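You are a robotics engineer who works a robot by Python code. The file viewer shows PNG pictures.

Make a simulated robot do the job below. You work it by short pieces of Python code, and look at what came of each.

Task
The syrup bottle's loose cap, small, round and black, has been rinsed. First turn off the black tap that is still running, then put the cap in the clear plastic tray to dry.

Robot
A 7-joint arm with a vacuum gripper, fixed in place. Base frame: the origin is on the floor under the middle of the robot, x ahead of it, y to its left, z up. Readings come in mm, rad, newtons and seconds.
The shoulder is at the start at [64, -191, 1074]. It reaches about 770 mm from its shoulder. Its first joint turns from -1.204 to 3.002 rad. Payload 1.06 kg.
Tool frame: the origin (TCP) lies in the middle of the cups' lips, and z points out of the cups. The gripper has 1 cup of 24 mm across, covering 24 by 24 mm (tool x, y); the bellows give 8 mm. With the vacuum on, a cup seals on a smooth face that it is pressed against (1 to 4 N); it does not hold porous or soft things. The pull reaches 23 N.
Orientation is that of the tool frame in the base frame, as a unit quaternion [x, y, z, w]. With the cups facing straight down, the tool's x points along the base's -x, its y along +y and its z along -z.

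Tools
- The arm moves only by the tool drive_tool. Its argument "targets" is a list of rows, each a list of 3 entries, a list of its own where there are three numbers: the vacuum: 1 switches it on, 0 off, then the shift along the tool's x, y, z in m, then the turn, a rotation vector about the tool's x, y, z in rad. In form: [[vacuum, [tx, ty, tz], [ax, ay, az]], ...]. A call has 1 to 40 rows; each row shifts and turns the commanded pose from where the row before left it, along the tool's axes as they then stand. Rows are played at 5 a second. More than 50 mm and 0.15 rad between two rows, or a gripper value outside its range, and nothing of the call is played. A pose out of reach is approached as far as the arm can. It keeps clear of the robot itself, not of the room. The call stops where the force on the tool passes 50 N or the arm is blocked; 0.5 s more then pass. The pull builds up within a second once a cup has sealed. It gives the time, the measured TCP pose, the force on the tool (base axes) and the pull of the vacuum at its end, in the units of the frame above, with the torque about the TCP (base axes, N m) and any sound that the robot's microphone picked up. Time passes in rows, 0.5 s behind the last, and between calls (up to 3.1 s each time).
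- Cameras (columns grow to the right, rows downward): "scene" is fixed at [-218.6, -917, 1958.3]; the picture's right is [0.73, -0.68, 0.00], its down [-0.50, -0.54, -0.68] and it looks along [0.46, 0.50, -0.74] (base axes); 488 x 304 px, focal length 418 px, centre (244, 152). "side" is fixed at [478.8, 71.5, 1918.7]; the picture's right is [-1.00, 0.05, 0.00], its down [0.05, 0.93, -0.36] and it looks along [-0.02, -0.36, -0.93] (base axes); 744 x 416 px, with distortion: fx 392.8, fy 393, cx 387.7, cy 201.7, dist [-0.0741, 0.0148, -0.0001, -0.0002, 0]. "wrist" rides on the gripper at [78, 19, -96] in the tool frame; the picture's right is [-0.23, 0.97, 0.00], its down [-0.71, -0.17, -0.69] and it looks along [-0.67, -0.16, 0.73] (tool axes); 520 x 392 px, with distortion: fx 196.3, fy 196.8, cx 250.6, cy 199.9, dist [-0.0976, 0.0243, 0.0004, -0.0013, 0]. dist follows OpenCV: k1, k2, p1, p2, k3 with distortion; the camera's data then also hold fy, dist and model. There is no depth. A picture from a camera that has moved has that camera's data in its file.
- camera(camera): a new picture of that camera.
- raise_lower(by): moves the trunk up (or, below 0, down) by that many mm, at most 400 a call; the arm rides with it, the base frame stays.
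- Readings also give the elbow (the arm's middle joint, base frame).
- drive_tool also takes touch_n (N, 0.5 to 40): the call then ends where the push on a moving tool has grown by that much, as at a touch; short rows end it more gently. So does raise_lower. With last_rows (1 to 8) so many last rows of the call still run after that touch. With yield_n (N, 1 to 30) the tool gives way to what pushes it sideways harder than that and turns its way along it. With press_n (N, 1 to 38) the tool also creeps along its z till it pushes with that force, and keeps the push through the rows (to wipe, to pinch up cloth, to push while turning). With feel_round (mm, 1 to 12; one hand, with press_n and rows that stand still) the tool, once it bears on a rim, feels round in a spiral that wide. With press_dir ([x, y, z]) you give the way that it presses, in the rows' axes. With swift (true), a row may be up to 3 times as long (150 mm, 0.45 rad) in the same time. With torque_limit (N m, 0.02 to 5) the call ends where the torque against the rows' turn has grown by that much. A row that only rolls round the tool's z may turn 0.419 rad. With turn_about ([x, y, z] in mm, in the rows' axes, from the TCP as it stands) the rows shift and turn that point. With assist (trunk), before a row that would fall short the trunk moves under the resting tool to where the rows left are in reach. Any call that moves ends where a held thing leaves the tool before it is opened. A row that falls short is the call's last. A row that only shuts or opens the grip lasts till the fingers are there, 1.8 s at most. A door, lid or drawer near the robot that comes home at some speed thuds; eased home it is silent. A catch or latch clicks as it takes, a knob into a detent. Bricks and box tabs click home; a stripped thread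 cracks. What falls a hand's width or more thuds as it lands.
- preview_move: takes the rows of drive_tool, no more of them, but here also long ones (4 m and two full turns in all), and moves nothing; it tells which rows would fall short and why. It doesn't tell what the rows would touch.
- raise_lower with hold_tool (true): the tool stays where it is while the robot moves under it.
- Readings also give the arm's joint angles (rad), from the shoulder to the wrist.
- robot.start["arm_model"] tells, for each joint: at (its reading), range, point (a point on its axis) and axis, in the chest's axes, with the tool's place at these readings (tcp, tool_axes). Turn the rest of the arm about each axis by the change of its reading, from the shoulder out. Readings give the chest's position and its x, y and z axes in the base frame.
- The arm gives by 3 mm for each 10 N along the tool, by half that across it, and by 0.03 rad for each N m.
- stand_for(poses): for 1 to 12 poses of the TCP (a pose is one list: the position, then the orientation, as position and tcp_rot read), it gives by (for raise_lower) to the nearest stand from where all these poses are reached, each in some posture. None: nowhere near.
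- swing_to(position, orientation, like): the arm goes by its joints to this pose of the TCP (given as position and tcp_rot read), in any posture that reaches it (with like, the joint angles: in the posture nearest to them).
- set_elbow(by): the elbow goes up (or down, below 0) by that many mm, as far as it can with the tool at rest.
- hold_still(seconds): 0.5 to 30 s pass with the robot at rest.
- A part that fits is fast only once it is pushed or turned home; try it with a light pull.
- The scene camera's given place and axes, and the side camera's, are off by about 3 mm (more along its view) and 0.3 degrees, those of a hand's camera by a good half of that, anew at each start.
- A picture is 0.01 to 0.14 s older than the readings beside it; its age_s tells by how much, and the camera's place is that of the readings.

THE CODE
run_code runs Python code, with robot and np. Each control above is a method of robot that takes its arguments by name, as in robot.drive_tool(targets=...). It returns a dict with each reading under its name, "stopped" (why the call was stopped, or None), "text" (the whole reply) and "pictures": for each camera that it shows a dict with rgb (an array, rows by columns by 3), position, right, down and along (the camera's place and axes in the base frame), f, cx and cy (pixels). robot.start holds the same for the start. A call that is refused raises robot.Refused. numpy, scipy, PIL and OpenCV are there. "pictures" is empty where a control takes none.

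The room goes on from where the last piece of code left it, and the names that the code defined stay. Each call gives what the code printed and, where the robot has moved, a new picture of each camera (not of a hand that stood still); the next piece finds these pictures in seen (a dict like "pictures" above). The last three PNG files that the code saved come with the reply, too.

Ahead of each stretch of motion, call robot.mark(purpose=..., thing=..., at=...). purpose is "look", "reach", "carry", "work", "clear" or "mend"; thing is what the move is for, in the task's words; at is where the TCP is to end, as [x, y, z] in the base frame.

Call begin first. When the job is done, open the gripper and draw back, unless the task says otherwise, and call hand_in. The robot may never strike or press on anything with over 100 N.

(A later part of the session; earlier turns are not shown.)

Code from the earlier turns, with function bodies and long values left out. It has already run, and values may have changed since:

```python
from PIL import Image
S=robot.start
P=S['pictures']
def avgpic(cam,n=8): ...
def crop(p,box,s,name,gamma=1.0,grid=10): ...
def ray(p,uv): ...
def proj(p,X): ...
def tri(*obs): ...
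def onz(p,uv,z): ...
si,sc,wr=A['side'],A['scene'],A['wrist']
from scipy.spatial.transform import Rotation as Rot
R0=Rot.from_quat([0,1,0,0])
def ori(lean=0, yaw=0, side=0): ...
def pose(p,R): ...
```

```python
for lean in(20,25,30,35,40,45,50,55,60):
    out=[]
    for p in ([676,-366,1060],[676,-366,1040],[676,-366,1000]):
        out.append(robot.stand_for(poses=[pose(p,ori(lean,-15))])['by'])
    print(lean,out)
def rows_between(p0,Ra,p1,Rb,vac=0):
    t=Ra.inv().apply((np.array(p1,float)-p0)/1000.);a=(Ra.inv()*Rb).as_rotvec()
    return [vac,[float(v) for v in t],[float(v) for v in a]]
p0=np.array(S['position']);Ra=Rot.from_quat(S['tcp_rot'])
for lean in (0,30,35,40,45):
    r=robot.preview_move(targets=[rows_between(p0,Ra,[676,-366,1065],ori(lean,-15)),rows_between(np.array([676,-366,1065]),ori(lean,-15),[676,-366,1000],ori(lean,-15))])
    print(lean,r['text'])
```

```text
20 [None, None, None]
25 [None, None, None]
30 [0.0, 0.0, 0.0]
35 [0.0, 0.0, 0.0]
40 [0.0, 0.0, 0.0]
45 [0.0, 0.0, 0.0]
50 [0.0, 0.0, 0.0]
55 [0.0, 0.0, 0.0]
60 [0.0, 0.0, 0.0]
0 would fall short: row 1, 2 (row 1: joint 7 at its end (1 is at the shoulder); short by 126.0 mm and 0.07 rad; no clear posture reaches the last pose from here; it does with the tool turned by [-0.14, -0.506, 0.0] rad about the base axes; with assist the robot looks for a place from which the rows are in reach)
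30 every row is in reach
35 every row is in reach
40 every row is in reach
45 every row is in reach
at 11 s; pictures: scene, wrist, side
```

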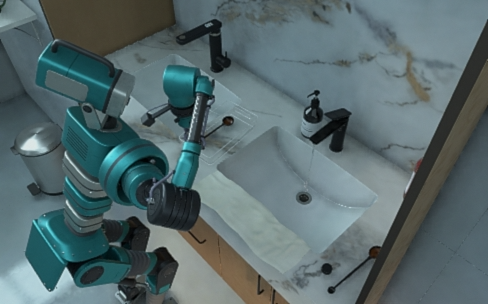

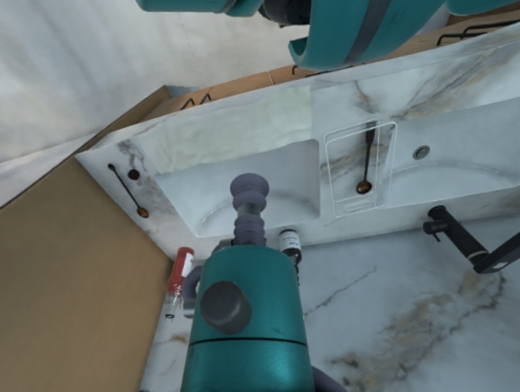

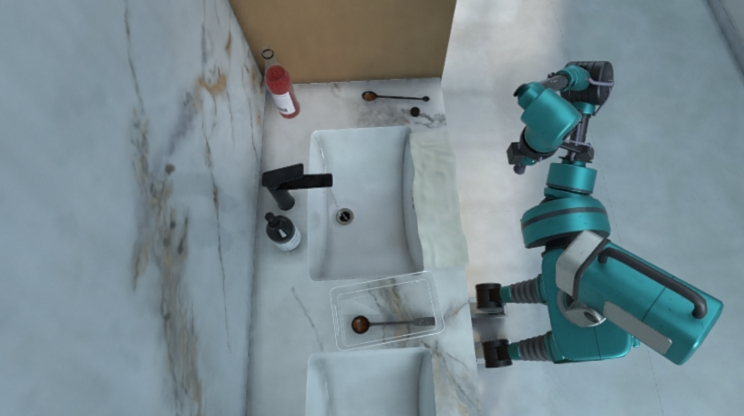

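```python
from scipy.spatial.transform import Slerp
from scipy.interpolate import CubicSpline
def leanR(lean,az,yaw=0):
    ax=np.array([np.sin(np.radians(az)),-np.cos(np.radians(az)),0])
    return Rot.from_rotvec(ax*np.radians(lean))*Rot.from_euler('z',yaw,degrees=True)*R0
def bez(ctrl,n=400):
    from math import comb
    ctrl=np.array(ctrl,float);k=len(ctrl)-1;t=np.linspace(0,1,n)[:,None]
    return sum(comb(k,i)*t**i*(1-t)**(k-i)*ctrl[i] for i in range(k+1))
def path(ctrl,Ra,Rb,vac=0,vmax=42,wmax=0.12,rot_span=(0,1),nmin=3):
    C=bez(ctrl);s=np.r_[0,np.cumsum(np.linalg.norm(np.diff(C,axis=0),axis=1))];L=s[-1]
    sl=Slerp([0,1],Rot.concatenate([Ra,Rb]))
    for n in range(nmin,41):
        tt=(np.arange(n)+.5)/n
        v=np.minimum(1,np.minimum(tt,1-tt)/0.25); v=np.sin(v*np.pi/2)
        u=np.r_[0,np.cumsum(v)]/v.sum()
        Ps=np.stack([np.interp(u*L,s,C[:,i]) for i in range(3)],1)
        Rs=sl(np.clip((u-rot_span[0])/(rot_span[1]-rot_span[0]),0,1))
        rows=[rows_between(Ps[i],Rs[i],Ps[i+1],Rs[i+1],vac) for i in range(n)]
        if max(np.linalg.norm(r[1]) for r in rows)*1000<=vmax and max(np.linalg.norm(r[2]) for r in rows)<=wmax: break
    return rows,Ps
AM=S['arm_model']
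def fk(q,chest=None):
    chest=chest or S
    Rr=Rot.identity();t=np.zeros(3);pts=[]
    for i in range(7):
        pts.append(Rr.apply(AM['point'][i])+t)
        ax=np.array(AM['axis'][i]);ax/=np.linalg.norm(ax);pt=np.array(AM['point'][i])
        Ri=Rot.from_rotvec(ax*(q[i]-AM['at'][i]));ti=pt-Ri.apply(pt)
        t=Rr.apply(ti)+t;Rr=Rr*Ri
    pts.append(Rr.apply(AM['tcp'])+t)
    Cx=np.array(chest['chest axes']).T
    return np.array(pts)@Cx.T+chest['chest position'],Rot.from_matrix(Cx@Rr.as_matrix()@np.array(AM['tool_axes']).T)
print(fk(S['joint angles'])[0].round())
sh=np.array([63,-191,1073.5])
for lean in(32,34,36,38):
    RL=leanR(lean,-15)
    H=np.array([688,-368,1068.]);E=np.array([684,-368,998.])
    print(lean,[round(np.linalg.norm(p-RL.apply([0,0,183])-sh)) for p in(H,E)])
    rows,Ps=path([p0,H],Ra,RL)
    rows+= [rows_between(H,RL,E,RL),rows_between(E,RL,[660,-368,1060],RL),rows_between(np.array([660,-368,1060]),RL,[349,-660,900],R0),
       rows_between(np.array([349,-660,900]),R0,[349,-660,830],R0),rows_between(np.array([349,-660,830]),R0,[349,-660,940],R0),
       rows_between(np.array([349,-660,940]),R0,[450,-60,940],R0),rows_between(np.array([450,-60,940]),R0,[450,-60,835],R0)]
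    print(len(rows),robot.preview_move(targets=rows)['text'])
```

```text
[[  63. -124. 1073.]
 [  63. -191. 1073.]
 [  44. -269. 1116.]
 [  19. -443. 1235.]
 [  86. -415. 1294.]
 [ 189. -266. 1375.]
 [ 188. -266. 1320.]
 [ 189. -266. 1192.]]
32 [573, 555]
23 would fall short: row 13, 14, 15, 16, 17, 18, 19, 20, 21, 22, 23 (row 13: joint 7 at its end (1 is at the shoulder); short by 29.0 mm and 0.035 rad; another posture of the arm reaches the last pose; with assist the robot looks for a place from which the rows are in reach)
34 [566, 549]
23 would fall short: row 13, 14, 15, 16, 17, 18, 19, 20, 21, 22, 23 (row 13: joint 7 at its end (1 is at the shoulder); short by 18.0 mm and 0.017 rad; another posture of the arm reaches the last pose; with assist the robot looks for a place from which the rows are in reach)
36 [560, 543]
23 would fall short: row 13, 14, 15, 16, 17, 18, 19, 20, 21, 22, 23 (row 13: joint 7 at its end (1 is at the shoulder); short by 7.0 mm and 0.0 rad; another posture of the arm reaches the last pose; with assist the robot looks for a place from which the rows are in reach)
38 [555, 537]
23 would fall short: row 14, 15, 16, 17, 18, 19, 20, 21, 22, 23 (row 14: joint 7 at its end (1 is at the shoulder); short by 28.0 mm and 0.035 rad; another posture of the arm reaches the last pose; with assist the robot looks for a place from which the rows are in reach)
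at 15 s; pictures: scene, wrist, side
```

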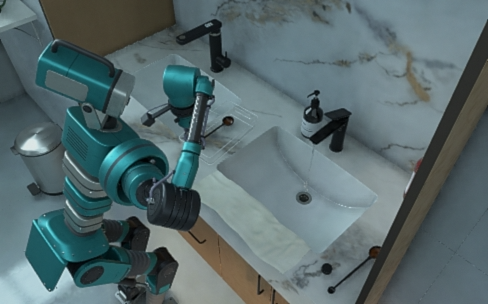

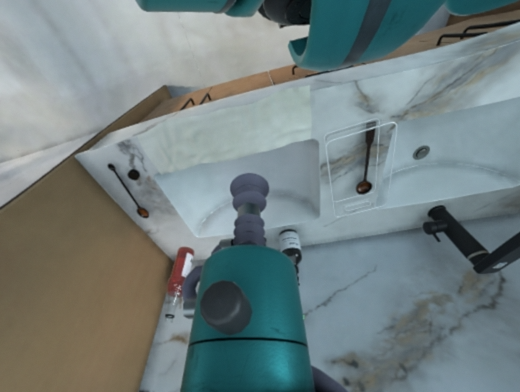

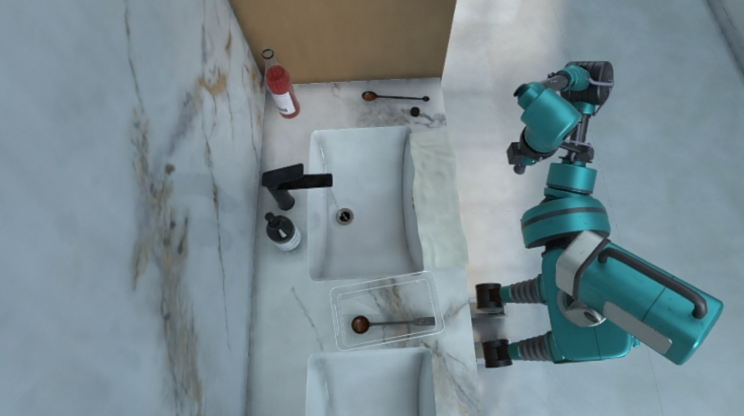

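```python
for yaw in(-30,-45,-60):
    RL=leanR(34,-15,yaw);RC=leanR(0,0,-70);RT=leanR(0,0,-40)
    H=np.array([688,-368,1068.]);E=np.array([684,-368,998.])
    rows,Ps=path([p0,H],Ra,RL)
    rows+= [rows_between(H,RL,E,RL),rows_between(E,RL,[660,-368,1060],RL),rows_between(np.array([660,-368,1060]),RL,[349,-660,900],RC),
       rows_between(np.array([349,-660,900]),RC,[349,-660,830],RC),rows_between(np.array([349,-660,830]),RC,[349,-660,940],RC),
       rows_between(np.array([349,-660,940]),RC,[450,-60,940],RT),rows_between(np.array([450,-60,940]),RT,[450,-60,835],RT)]
    print(yaw,len(rows),robot.preview_move(targets=rows)['text'],(E+RL.apply([78,19,-96])).round())
```

```text
-30 23 would fall short: row 22, 23 (row 22: joint 2 at its end (1 is at the shoulder); short by 21.0 mm and 0.017 rad; another posture of the arm reaches the last pose; with assist the robot looks for a place from which the rows are in reach) [ 586. -302. 1038.]
-45 23 would fall short: row 22, 23 (row 22: joint 2 at its end (1 is at the shoulder); short by 21.0 mm and 0.017 rad; another posture of the arm reaches the last pose; with assist the robot looks for a place from which the rows are in reach) [ 600. -288. 1045.]
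-60 23 would fall short: row 22, 23 (row 22: joint 2 at its end (1 is at the shoulder); short by 21.0 mm and 0.017 rad; another posture of the arm reaches the last pose; with assist the robot looks for a place from which the rows are in reach) [ 616. -279. 1054.]
at 18 s; pictures: scene, wrist, side
```

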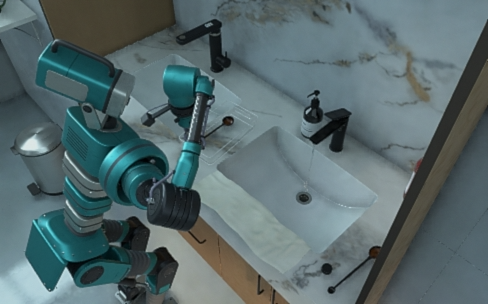

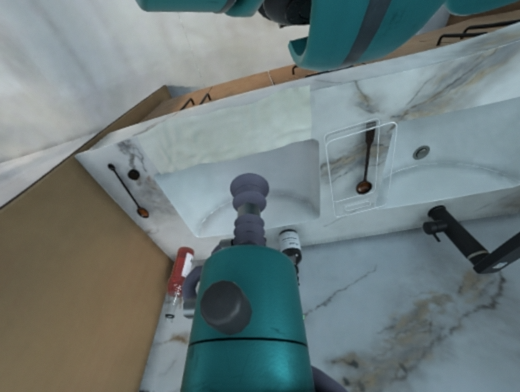

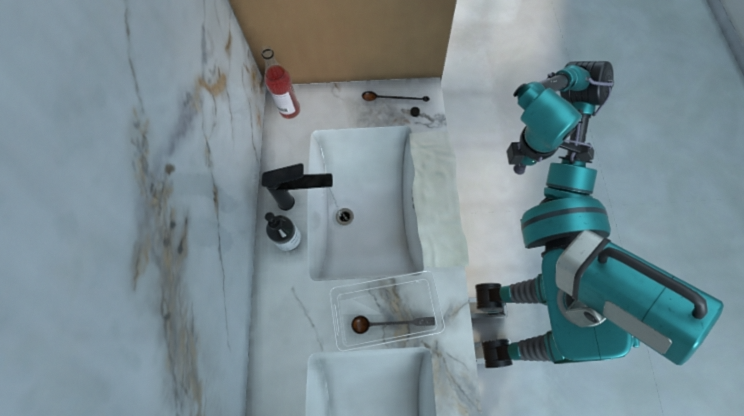

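```python
RL=leanR(34,-15,-45);RC=leanR(0,0,-70)
def chain(p,R,L):
    rows=[]
    for q,Rq in L:
        rows.append(rows_between(np.array(p,float),R,q,Rq));p,R=q,Rq
    return rows
for T,yw in (([400,-78],-40),([400,-68],-40),([430,-72],-40),([400,-78],-10)):
    RT=leanR(0,0,yw)
    rows,Ps=path([p0,H],Ra,RL)
    rows+=chain(H,RL,[(E,RL),([660,-368,1060],RL),([349,-660,900],RC),([349,-660,830],RC),([349,-660,930],RC)])
    rows+=path([[349,-660,930],T+[930]],RC,RT,vmax=50)[0]
    rows+=chain(T+[930],RT,[(T+[830],RT)])
    print(T,yw,len(rows),robot.preview_move(targets=rows)['text'])
from scipy.optimize import least_squares
lo,hi=np.array(AM['range']).T
def ik(p,R,q0,w=2.):
    def f(q):
        X,Rq=fk(q);return np.r_[X[-1]-p,300*(Rq*R.inv()).as_rotvec(),w*(q-q0)]
    r=least_squares(f,np.clip(q0,lo+1e-3,hi-1e-3),bounds=(lo,hi));return r.x,np.linalg.norm(r.fun[:6])
rng=np.random.default_rng(0)
for i in range(12):
    q,e=ik(H,RL,rng.uniform(lo,hi),0.5)
    if e<2: print(q.round(2),round(e,1),fk(q)[0][3].round())
```

```text
[400, -78] -40 37 every row is in reach
[400, -68] -40 37 every row is in reach
[430, -72] -40 37 every row is in reach
[400, -78] -10 37 every row is in reach
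[ 2.7   0.46 -2.57  0.98  2.12 -0.9   1.07] 0.0 [ 299. -311. 1220.]
[ 2.02  0.45 -0.19  0.64 -2.86  1.56 -2.65] 0.0 [ 338. -318. 1089.]
[ 2.33 -0.06  1.56  0.47 -1.57 -1.23  0.36] 0.0 [ 355. -202. 1154.]
[-0.71  2.56  1.19  0.47 -1.35  1.18 -2.49] 0.0 [ 315. -335. 1161.]
[ 2.18  0.57 -0.91  0.51 -2.25  1.41 -2.52] 0.0 [ 325. -335. 1123.]
[ 2.27  0.59 -1.24  0.48 -1.97  1.33 -2.5 ] 0.0 [ 321. -337. 1136.]
[-0.68  2.57  1.09  0.48 -1.26  1.16 -2.49] 0.1 [ 314. -334. 1164.]
[-0.53  2.57  0.87  1.02  1.82 -1.02  1.15] 0.0 [ 298. -337. 1197.]
at 21 s; pictures: scene, wrist, side
```

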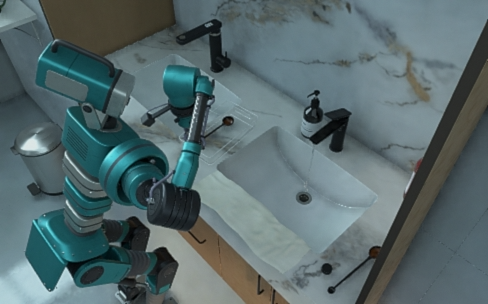

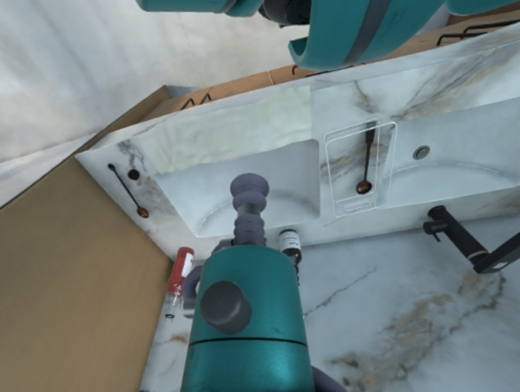

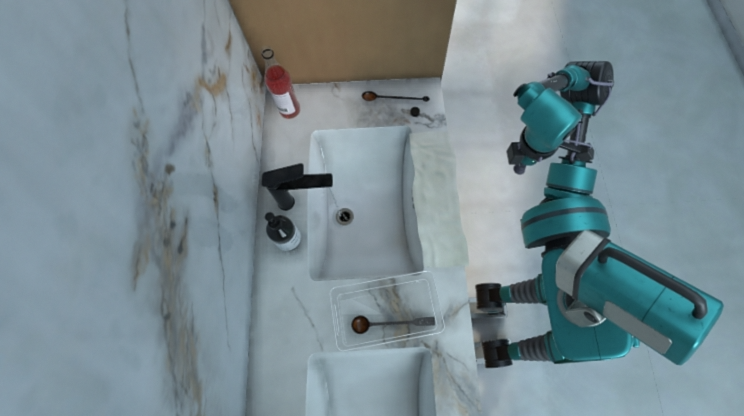

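```python
H=np.array([688,-368,1064.])
robot.mark(purpose="reach",thing="lever of the running black tap",at=H.tolist())
rows,Ps=path([p0,[560,-345,1125],H],Ra,RL,rot_span=(0,0.9))
t=robot.preview_move(targets=rows)['text'];print(t)
if t.startswith('every'):
    r=robot.drive_tool(targets=rows);print(r['text'])
    B={c:avgpic(c,4) for c in('side','scene','wrist')}
    crop(B['side'],(240,120,380,240),8,'a.png',0.6)
    crop(B['scene'],(270,50,380,165),9,'b.png',0.6)
    crop(B['wrist'],(130,70,390,290),4,'c.png',0.6,grid=20)
```

```text
every row is in reach
clock: 24.8
position: [687.2, -366.2, 1063.6]
tcp_rot: [0.366, 0.884, 0.036, 0.29]
force: [-0.4, 0.4, -0.8]
moment: [-0.02, 0.01, -0.04]
pull: 0.1
joint angles: [-0.667, 2.564, 1.035, 0.499, -1.227, 1.141, -2.484]
elbow: [311.3, -334.1, 1167.1]
joints allow a turn about the tool's z of: [5.411, -0.524]
trunk travel left (down, up): [-369.0, 124.0]
chest position: [47.8, 0.1, 1080.7]
chest axes: [[0.8805, -0.0001, -0.474], [0.0, 1.0, -0.0002], [0.474, 0.0002, 0.8805]]
at 25 s; pictures: scene, wrist, side, a.png, b.png, c.png
```

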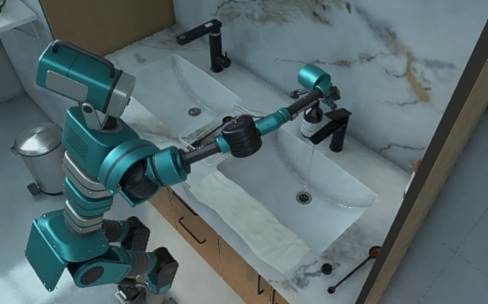

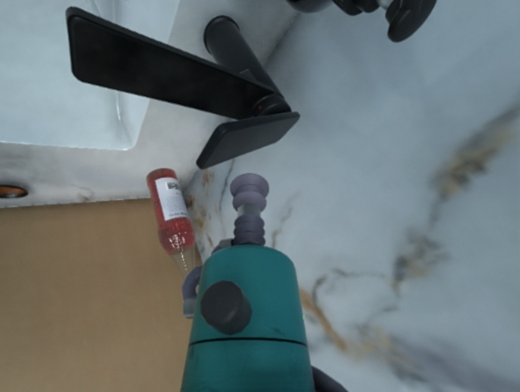

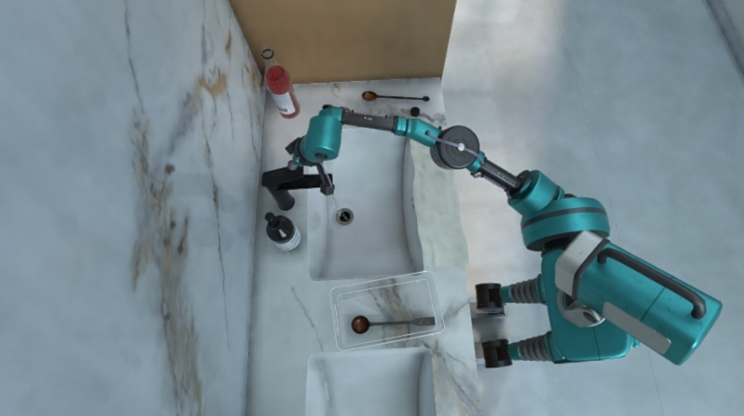

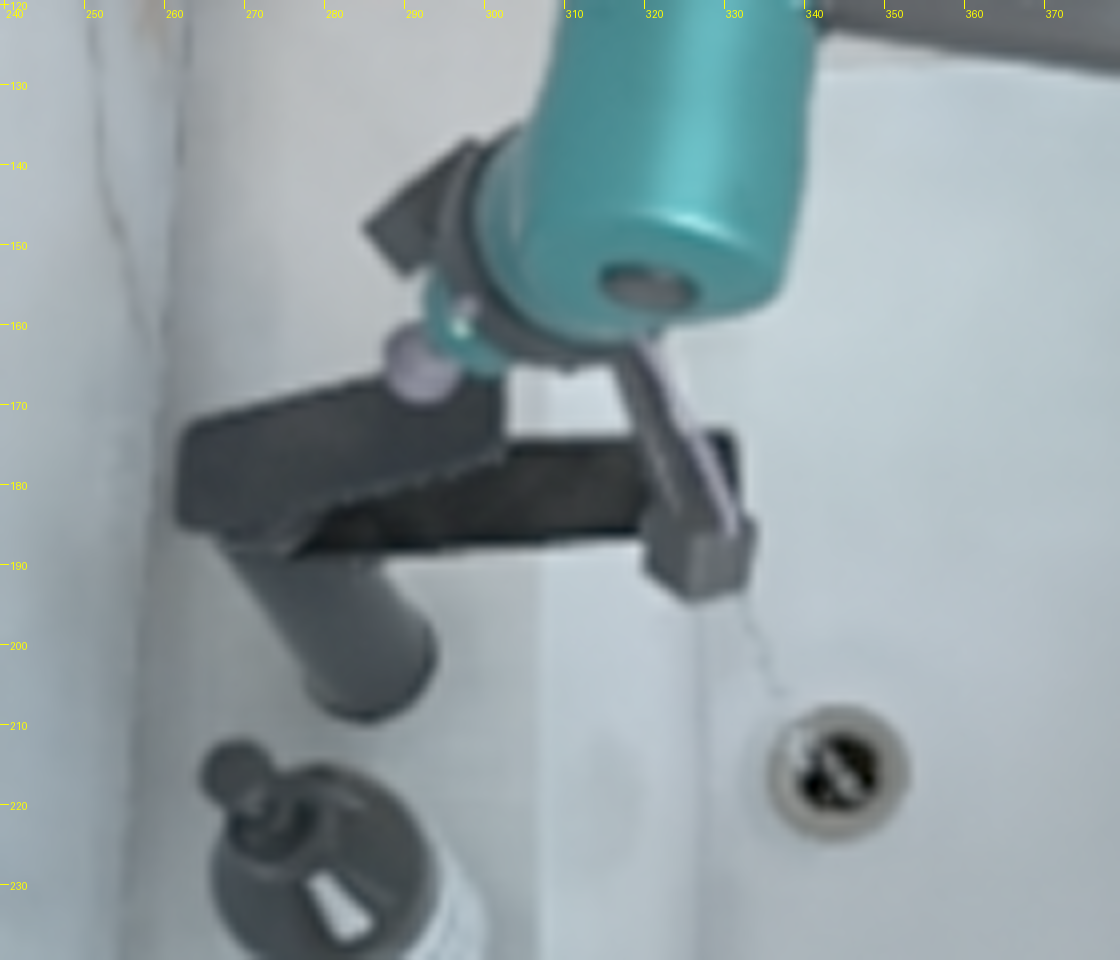

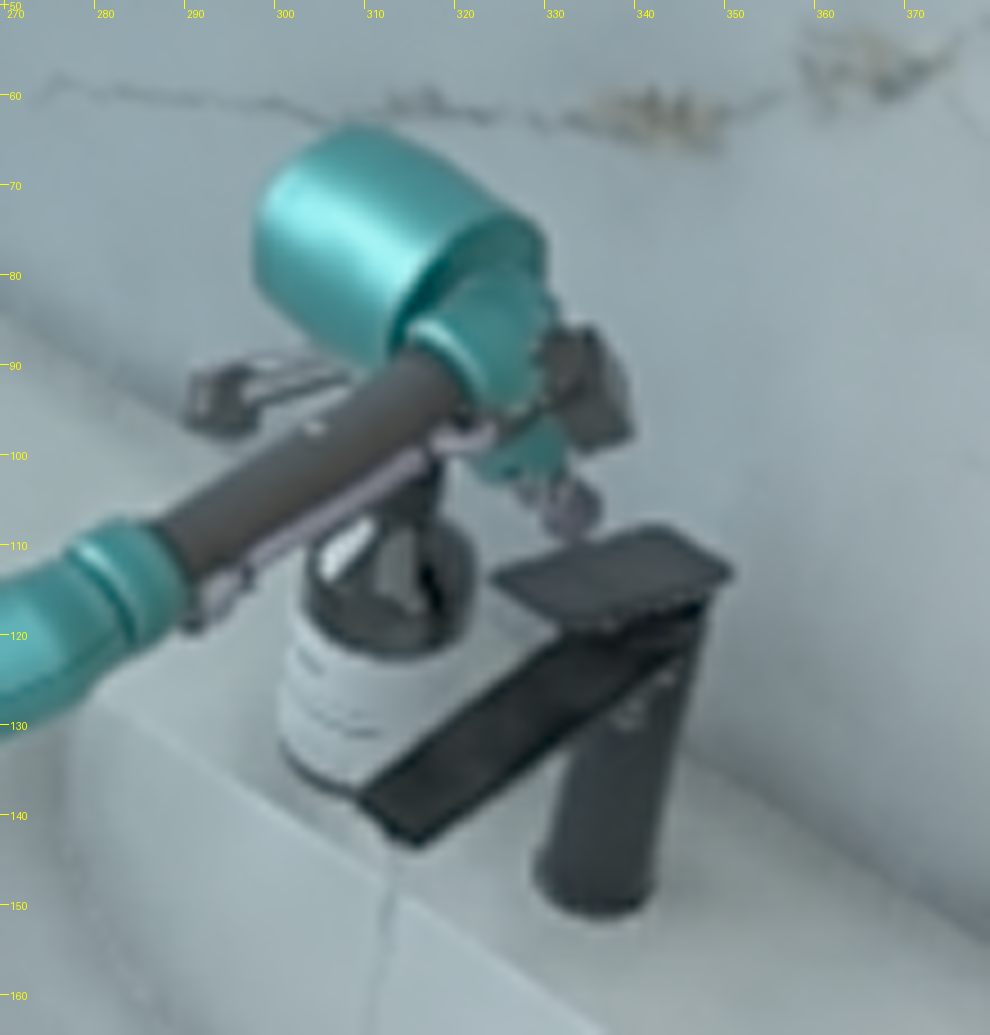

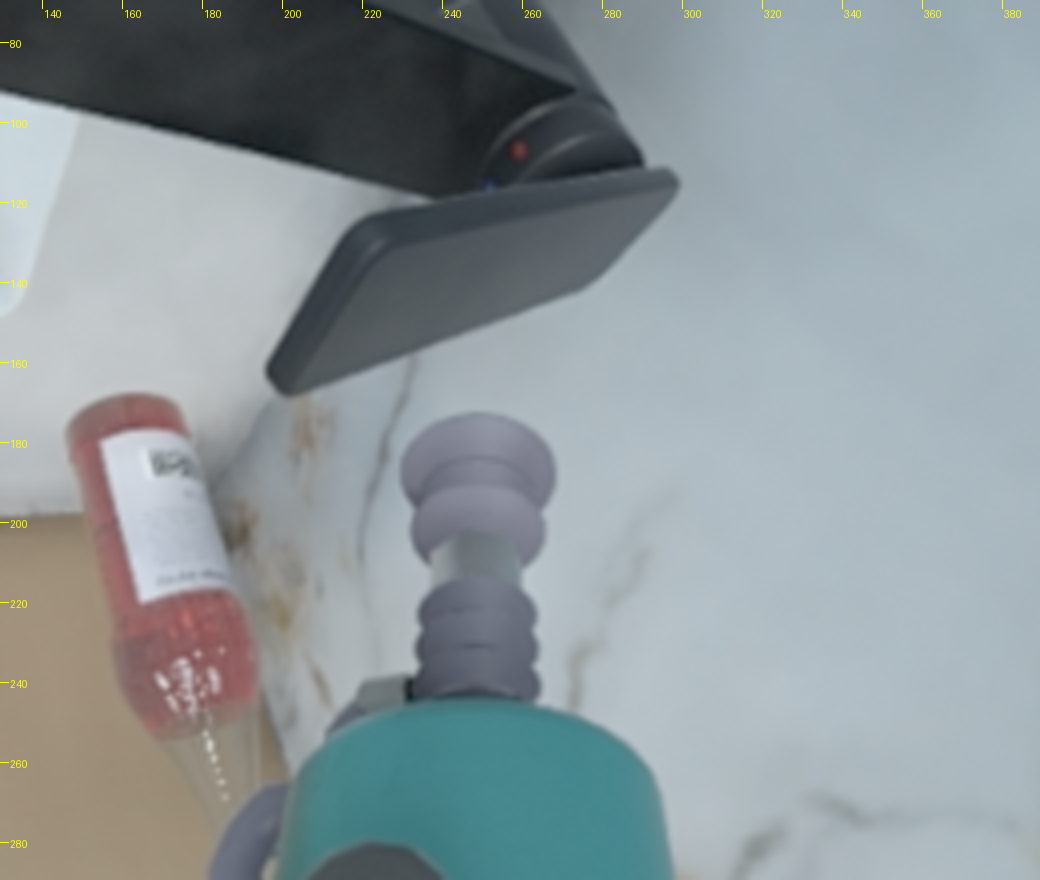

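```python
print('tcp seen',tri((B['side'],(292.2,164.8)),(B['scene'],(333.3,106.2))),r['position'])
print(proj(B['side'],r['position']),proj(B['scene'],r['position']),proj(B['wrist'],r['position']))
w=B['wrist']
for n,a,b,c in [('lever front +y',(302.7,175.5),(323.5,113.6),(224,130)),('lever front -y',(302.2,162.6),(333,119.8),(199,169.5)),
 ('lever back +y',(261.3,185.6),(342.5,107.3),(301,114)),('lever back -y',(262,172.5),(351.3,112.8),(277,140.5))]:
    print(n,tri((si,a),(sc,b),(w,c)),tri((si,a),(w,c)),tri((sc,b),(w,c)))
```

```text
tcp seen (array([ 686.4, -364.7, 1067.3]), [1.2, 1.2]) [687.2, -366.2, 1063.6]
[292.6641292  165.24459953] [334.00513575 107.03837462] [248.37937725 187.24245306]
lever front +y (array([ 666.4, -347.5, 1037.9]), [2.1, 3.0, 1.9]) (array([ 667.7, -347.9, 1038.7]), [1.3, 1.3]) (array([ 666.2, -346.4, 1037.3]), [2.2, 2.2])
lever front -y (array([ 669. , -385.7, 1035. ]), [1.6, 3.1, 1.7]) (array([ 670.3, -386.3, 1035.8]), [0.3, 0.3]) (array([ 668.2, -385. , 1034.9]), [2.4, 2.4])
lever back +y (array([ 781. , -345.6,  993.3]), [3.4, 2.6, 1.3]) (array([ 785.2, -348.5,  989.4]), [1.2, 1.2]) (array([ 777.4, -344.8,  994.5]), [0.2, 0.2])
lever back -y (array([ 781.3, -383.8,  993.4]), [3.4, 2.9, 1.4]) (array([ 786. , -387.8,  989.1]), [0.1, 0.1]) (array([ 777.1, -383. ,  994.9]), [0.2, 0.2])
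at 25 s; pictures: none, as the robot has not moved
```

```python
def cur(r): return np.array(r['position'],float),Rot.from_quat(r['tcp_rot'])
p,R=cur(r)
W=[[688.5,-367,1055],[689.5,-367.5,1046],[689.5,-367.5,1038],[687.5,-367.5,1031],[686,-367.5,1024],[685,-367.5,1018],[684.2,-367.5,1013],[683.8,-367.5,1010],[683.5,-367.5,1007],[683.3,-367.5,1004.5],[683.2,-367.5,1002],[683.2,-367.5,1000],[683.2,-367.5,998]]
rows=chain(p,R,[(q,R) for q in W])
t=robot.preview_move(targets=rows)['text'];print(t)
if t.startswith('every'):
    robot.mark(purpose="work",thing="lever of the running black tap",at=[683.5,-367.5,1004])
    r=robot.drive_tool(targets=rows,touch_n=14);print(r['text'])
    B={c:avgpic(c,4) for c in('side','scene','wrist')}
    crop(B['side'],(240,120,380,240),8,'a.png',0.6)
    crop(B['scene'],(270,70,380,210),8,'b.png',0.6)
    crop(B['wrist'],(30,0,390,290),3,'c.png',0.6,grid=20)
```

```text
every row is in reach
clock: 31.8
position: [684.6, -367.7, 1013.5]
tcp_rot: [0.365, 0.883, 0.036, 0.292]
force: [-0.4, -0.4, 5.9]
moment: [0.0, 0.08, -0.01]
pull: 0.2
joint angles: [-0.698, 2.491, 0.986, 0.663, -1.246, 1.021, -2.391]
elbow: [306.9, -352.9, 1149.7]
joints allow a turn about the tool's z of: [5.411, -0.524]
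trunk travel left (down, up): [-367.0, 125.0]
chest position: [47.3, 0.2, 1080.6]
chest axes: [[0.8807, -0.0001, -0.4737], [0.0, 1.0, -0.0003], [0.4737, 0.0002, 0.8807]]
stopped in row 11: the force on the tool changed by as much as was asked; the commanded pose now lies on the row's line, as far along as the tool got
at 32 s; pictures: scene, wrist, side, a.png, b.png, c.png
```

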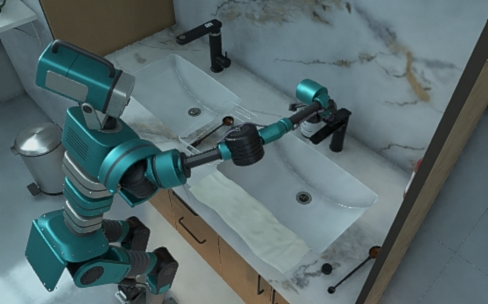

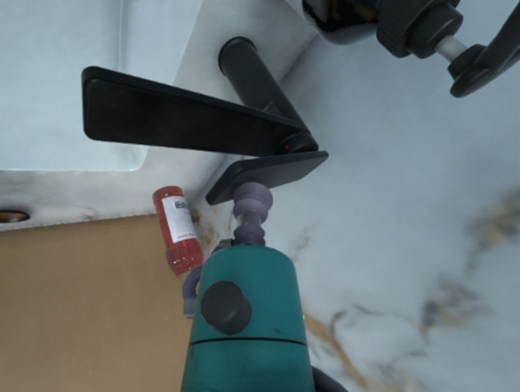

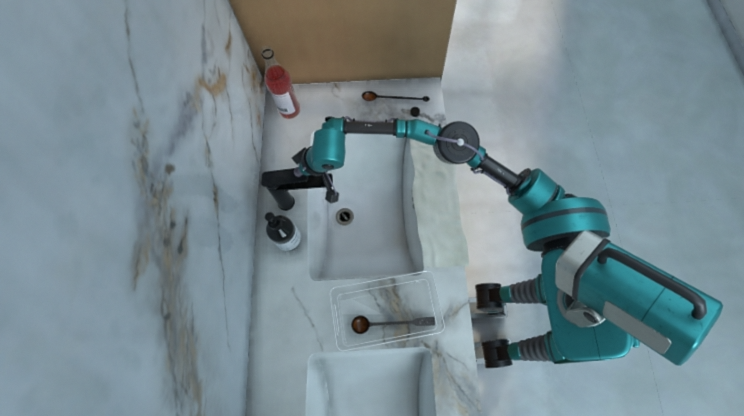

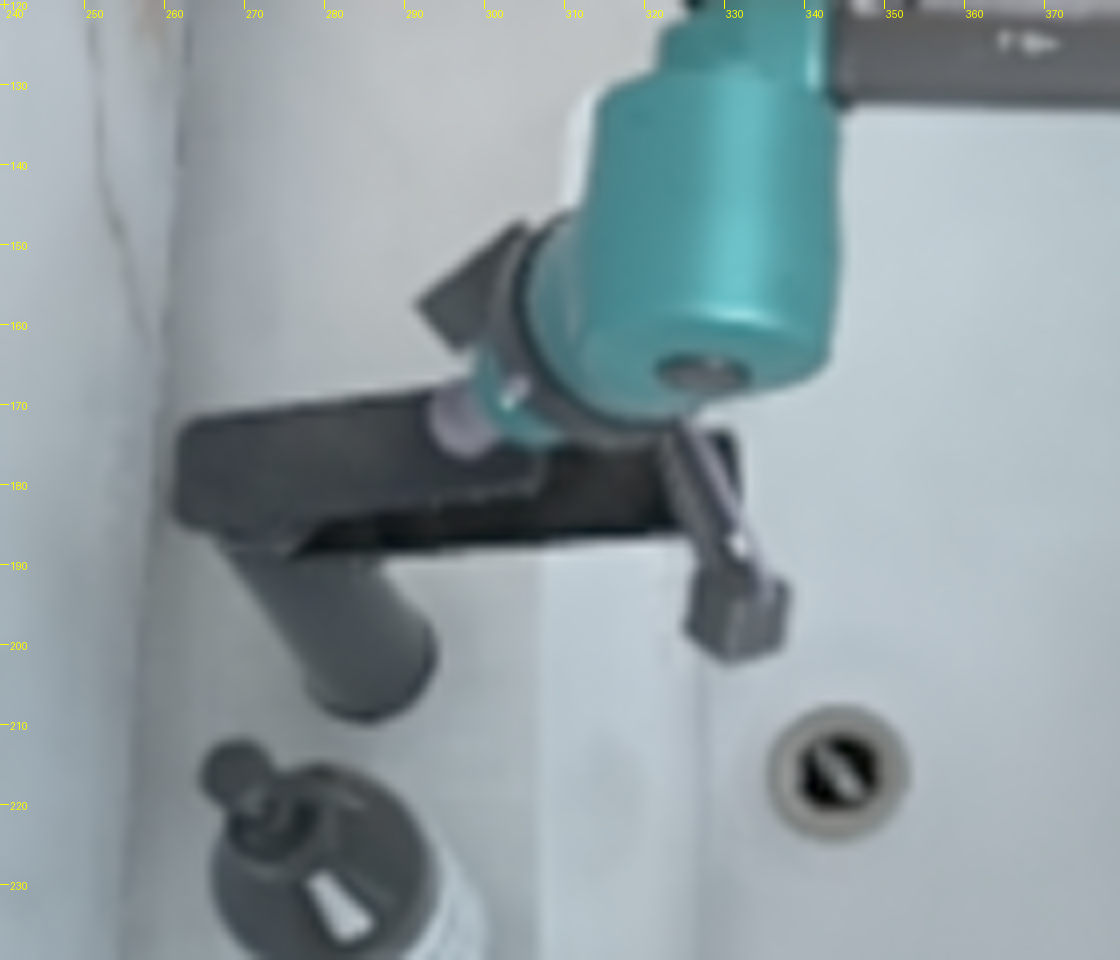

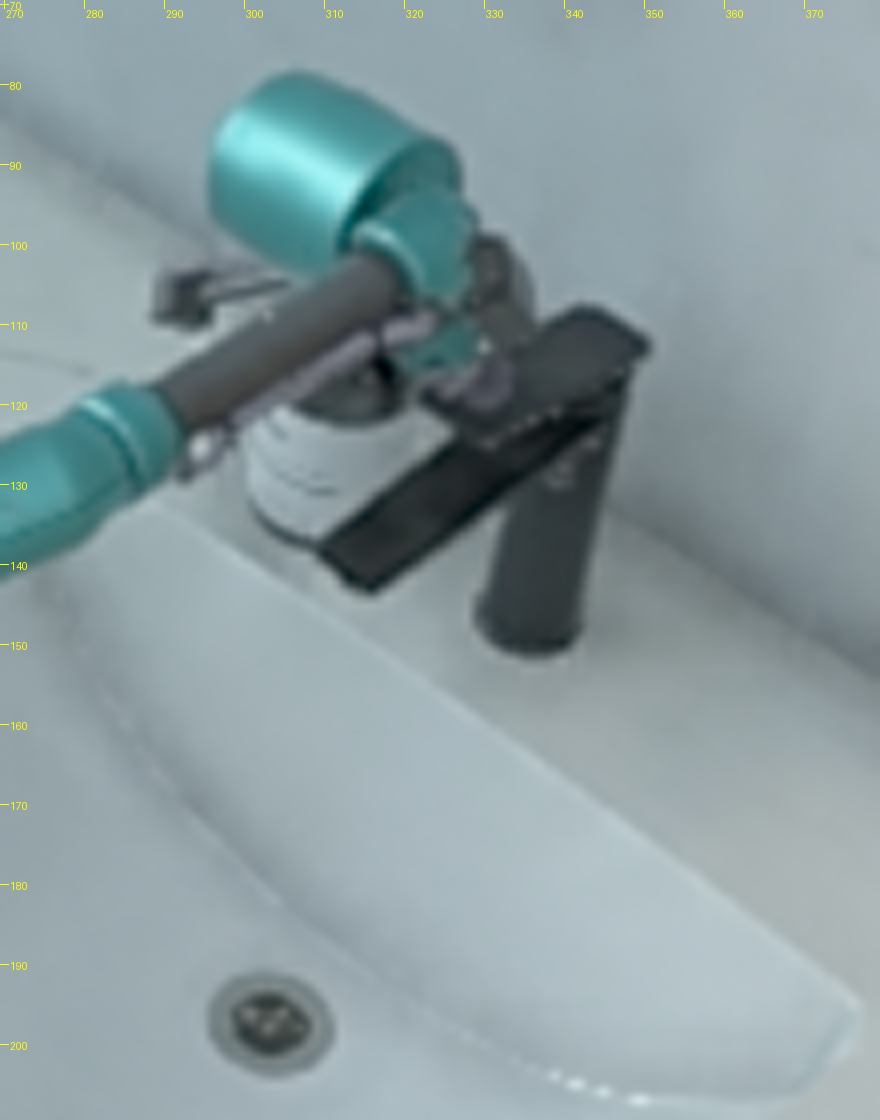

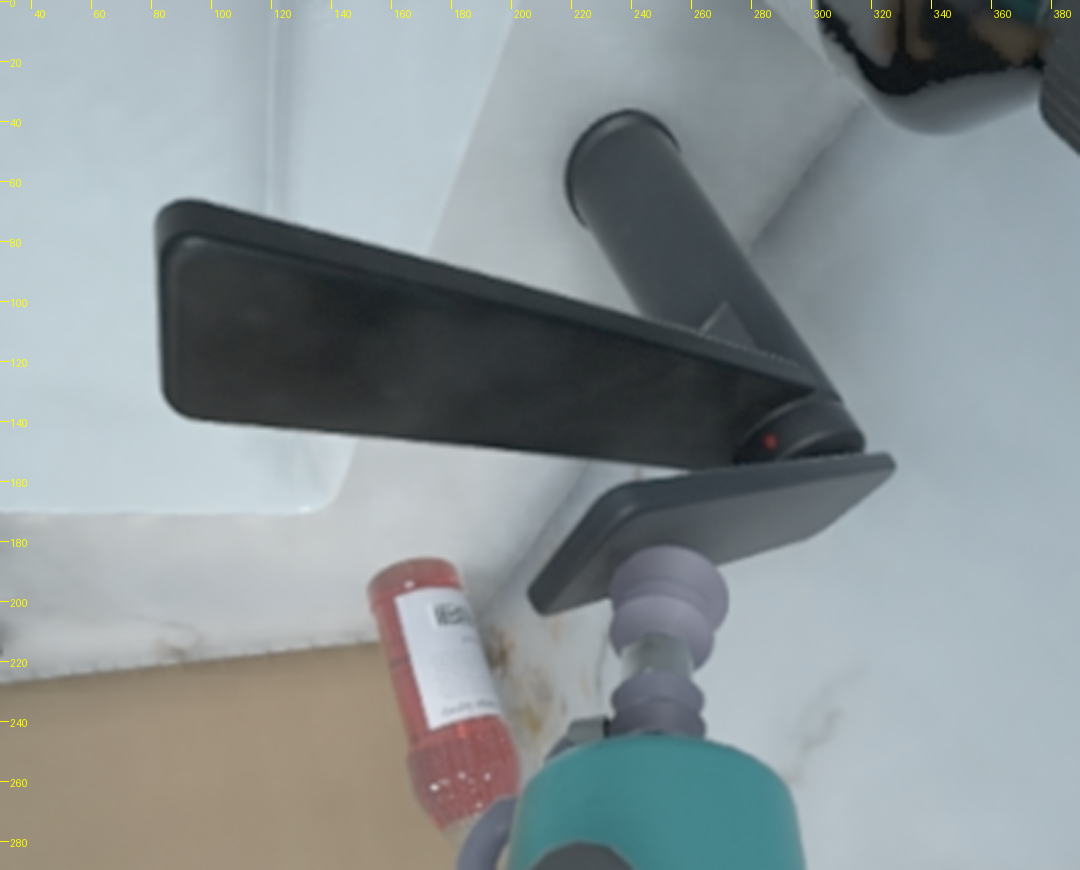

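```python
w=B['wrist']
for n,a,b,c in [('lever front +y',(307.3,180),(321.8,118.7),(238,171)),('lever front -y',None,(330.3,125),(208,205.5)),
 ('lever back +y',(261,185.3),(342.5,107),(330,154)),('lever back -y',(261.7,172),(351.3,112.5),(299,178))]:
    obs=[(B['scene'],b),(w,c)]+([(B['side'],a)] if a else [])
    print(n,tri(*obs))
L=[robot.camera(camera='scene')['pictures']['scene']['rgb'][135:210,292:324] for i in range(9)]
L=[P['scene']['rgb'][135:210,292:324]]+L
im=np.hstack(L).astype(float);im=np.clip((im-70)*3,0,255).astype(np.uint8)
Image.fromarray(im).resize((im.shape[1]*5,im.shape[0]*5),Image.BICUBIC).save('a.png')
```

```text
lever front +y (array([ 659.8, -346.7, 1016.4]), [0.2, 0.1, 0.1])
lever front -y (array([ 660.3, -383.2, 1014.3]), [1.2, 1.2])
lever back +y (array([ 781.3, -345.9,  994.4]), [3.2, 1.6, 3.6])
lever back -y (array([ 781. , -384.8,  994.3]), [3.7, 3.0, 4.1])
at 32 s; pictures: a.png
```

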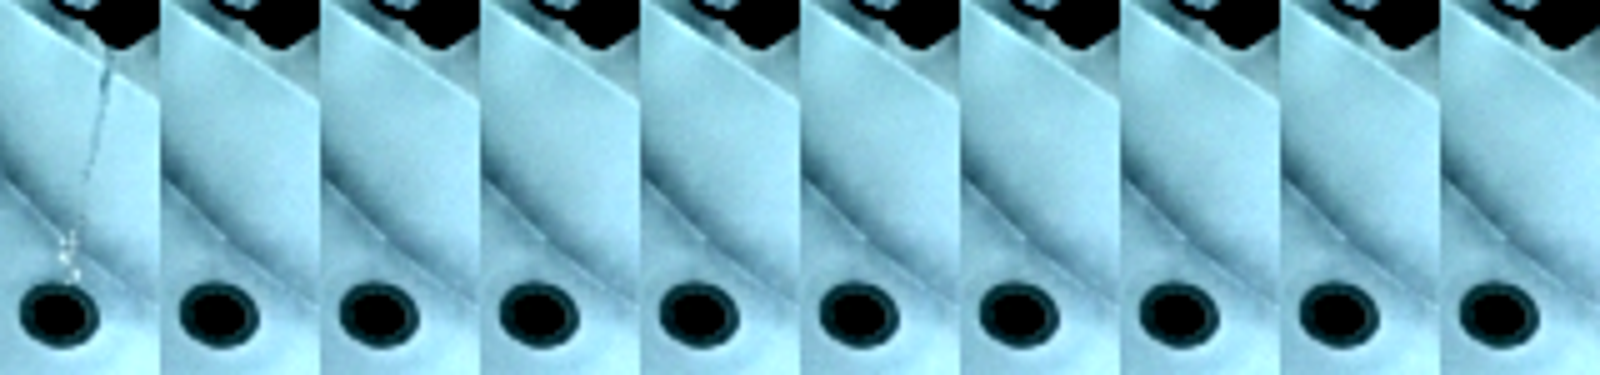

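```python
p,R=cur(r)
HC=np.array([349,-660,872.])
rows,Ps=path([p,[684,-367,1105],[520,-470,1060],[349,-660,990],HC],R,RC,rot_span=(0.06,0.85))
print(Ps.round())
t=robot.preview_move(targets=rows+chain(HC,RC,[([349,-660,828],RC)]))['text'];print(t)
if t.startswith('every'):
    robot.mark(purpose="reach",thing="syrup bottle's cap",at=HC.tolist())
    r=robot.drive_tool(targets=rows);print(r['text'])
    C={c:avgpic(c,6) for c in('side','scene','wrist')}
    crop(C['side'],(240,60,460,240),5,'a.png',0.6)
    crop(C['scene'],(260,80,400,304),5,'b.png',0.6)
    crop(C['wrist'],(190,90,310,220),8,'c.png',0.5,grid=10)
```

```text
[[ 685. -368. 1014.]
 [ 684. -368. 1022.]
 [ 676. -373. 1042.]
 [ 651. -391. 1057.]
 [ 618. -415. 1061.]
 [ 586. -440. 1058.]
 [ 555. -466. 1051.]
 [ 524. -492. 1041.]
 [ 494. -518. 1030.]
 [ 465. -544. 1016.]
 [ 438. -570. 1000.]
 [ 411. -596.  981.]
 [ 387. -620.  958.]
 [ 366. -642.  931.]
 [ 353. -655.  902.]
 [ 349. -660.  880.]
 [ 349. -660.  872.]]
every row is in reach
clock: 35.4
position: [348.7, -661.3, 868.7]
tcp_rot: [0.572, 0.82, 0.002, -0.003]
force: [0.3, -0.2, 0.7]
moment: [-0.03, 0.04, 0.02]
pull: 0.1
joint angles: [-0.536, 1.745, 0.637, 0.663, -1.196, 1.41, -2.73]
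elbow: [134.4, -486.2, 1089.1]
joints allow a turn about the tool's z of: [5.76, -0.175]
trunk travel left (down, up): [-367.0, 125.0]
chest position: [47.8, -0.1, 1080.8]
chest axes: [[0.8806, 0.0, -0.4738], [0.0, 1.0, 0.0], [0.4738, 0.0, 0.8806]]
at 35 s; pictures: scene, wrist, side, a.png, b.png, c.png
```

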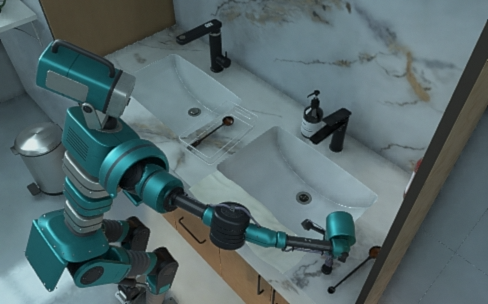

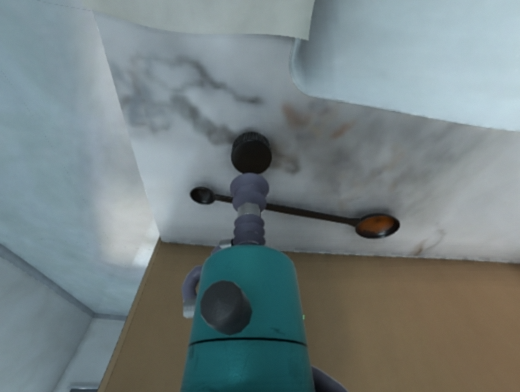

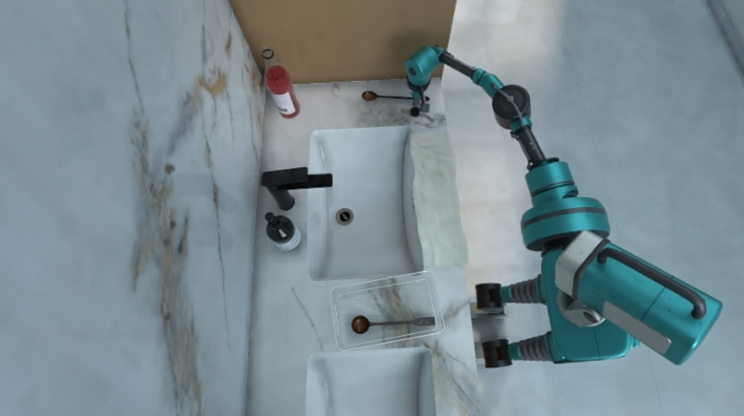

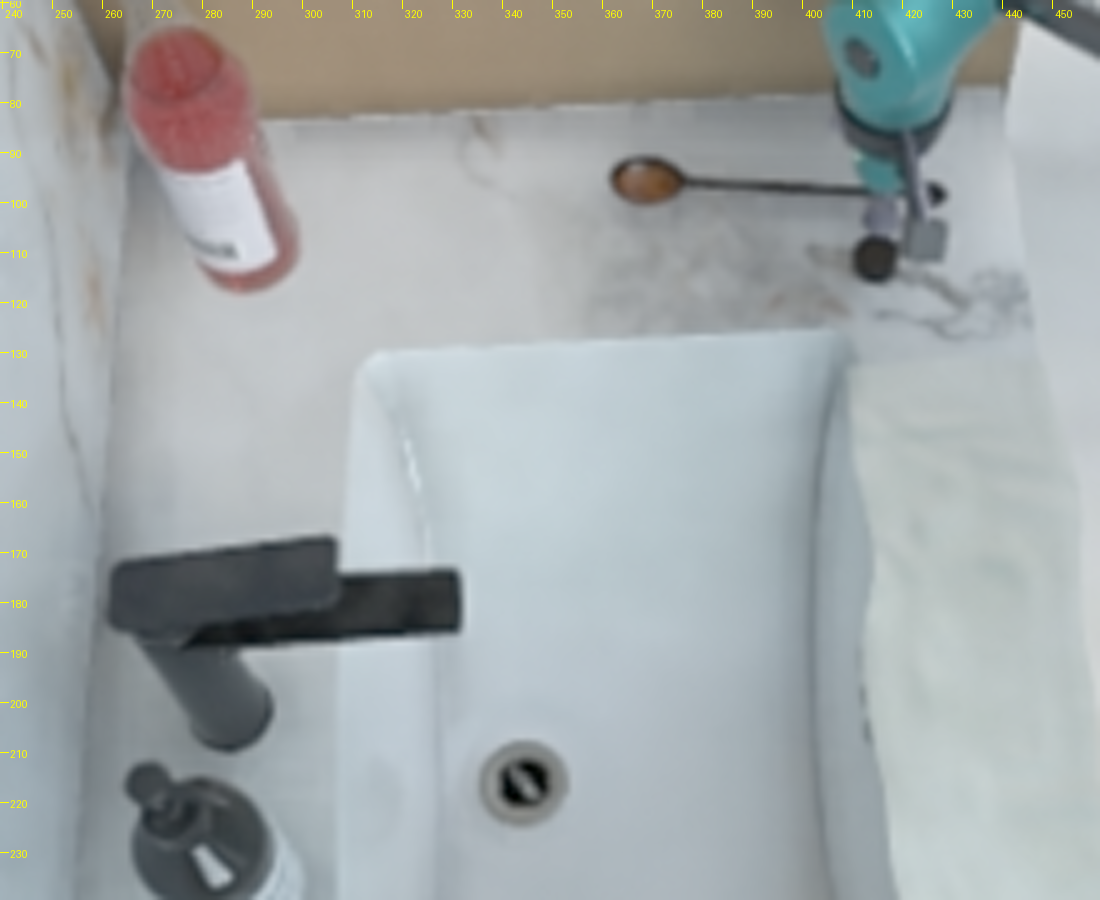

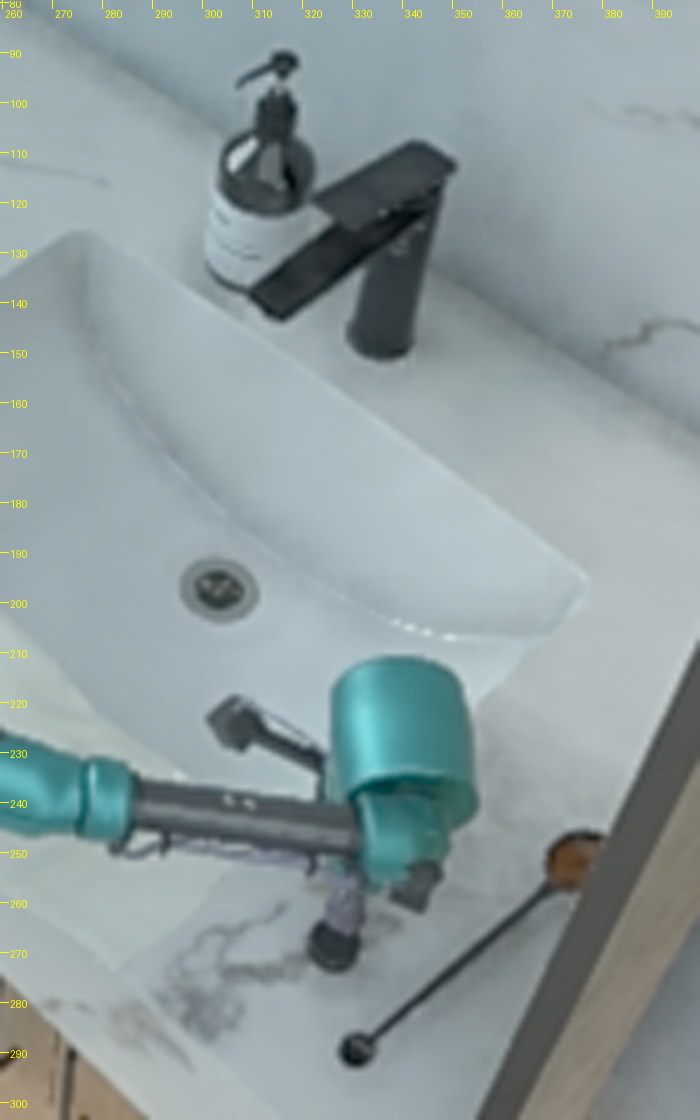

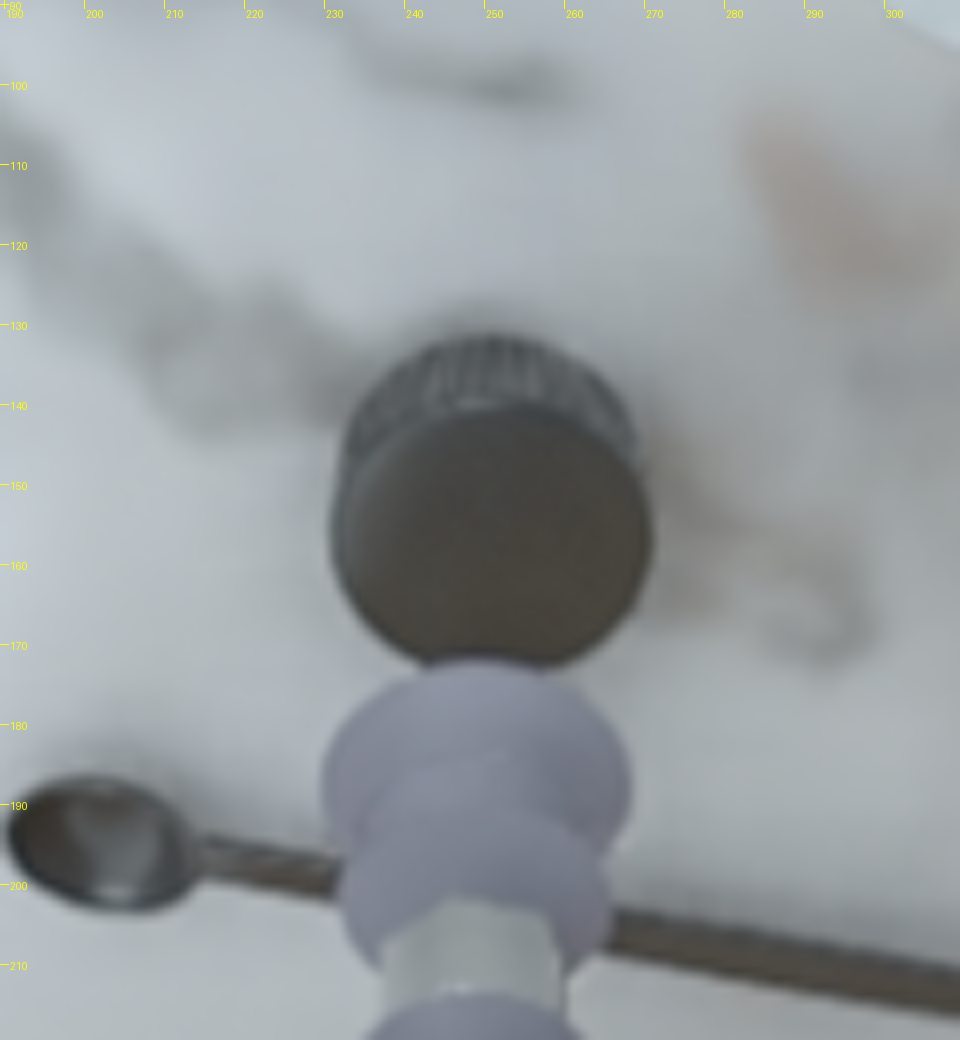

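```python
w=C['wrist']
edge=[(231,155.5),(271,156.5),(251,139.8),(240,142.8),(262,142.5),(234,148),(268,148),(235.5,166.5),(266.5,167),(242,172),(260,172.3)]
def fitc(z,e=edge):
    X=np.array([onz(w,u,z)[:2] for u in e]);Am=np.c_[2*X,np.ones(len(X))];s=np.linalg.lstsq(Am,(X**2).sum(1),rcond=None)[0]
    return s[:2].round(1),round(2*np.sqrt(s[2]+s[0]**2+s[1]**2),1)
for z in(828,832,836,840): print(z,fitc(z))
print('cup',fitc(r['position'][2],[(229.7,187),(268.5,187),(249,171.8),(236,176.8),(262,176.3),(232,194),(266.3,194)]))
cc=(250.8,152.7)
print('cap mid',tri((w,cc),(sc,(326.3,268.4))),tri((w,cc),(wr,(133.2,174.1))),tri((w,cc),(sc,(326.3,268.4)),(wr,(133.2,174.1)),(si,(414.6,111.2))))
cc=(202,195)
print('spoon end',tri((w,cc),(sc,(330.8,289.5))),tri((w,cc),(wr,(110.8,166.4))))
cc=(256,100.6)
print('vein',tri((w,cc),(sc,(316,261))),tri((w,cc),(wr,(145.5,170.3))))
print(proj(C['side'],r['position']),proj(C['scene'],r['position']),proj(w,r['position']))
crop(C['side'],(395,85,435,125),22,'a.png',0.6,5)
crop(C['scene'],(308,243,348,283),22,'b.png',0.6,5)
```

```text
828 (array([ 349.5, -663.9]), np.float64(31.4))
832 (array([ 349.2, -661.6]), np.float64(30.5))
836 (array([ 349. , -659.2]), np.float64(29.6))
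840 (array([ 348.7, -656.9]), np.float64(28.7))
cup (array([ 348.2, -662.1]), np.float64(24.7))
cap mid (array([ 348.6, -658.3,  829.9]), [0.1, 0.1]) (array([ 348.6, -661.7,  824.8]), [0.6, 0.6]) (array([ 349. , -659.7,  829. ]), [0.8, 1.7, 2.5, 3.7])
spoon end (array([ 308.4, -708. ,  828.9]), [0.0, 0.0]) (array([ 307.3, -712.2,  824.1]), [0.1, 0.1])
vein (array([ 347.6, -621. ,  824.2]), [0.3, 0.3]) (array([ 348.5, -622.1,  819.7]), [0.5, 0.5])
[416.29248906 104.44643787] [329.15995946 262.69891825] [250.18124151 187.31489784]
at 35 s; pictures: a.png, b.png
```

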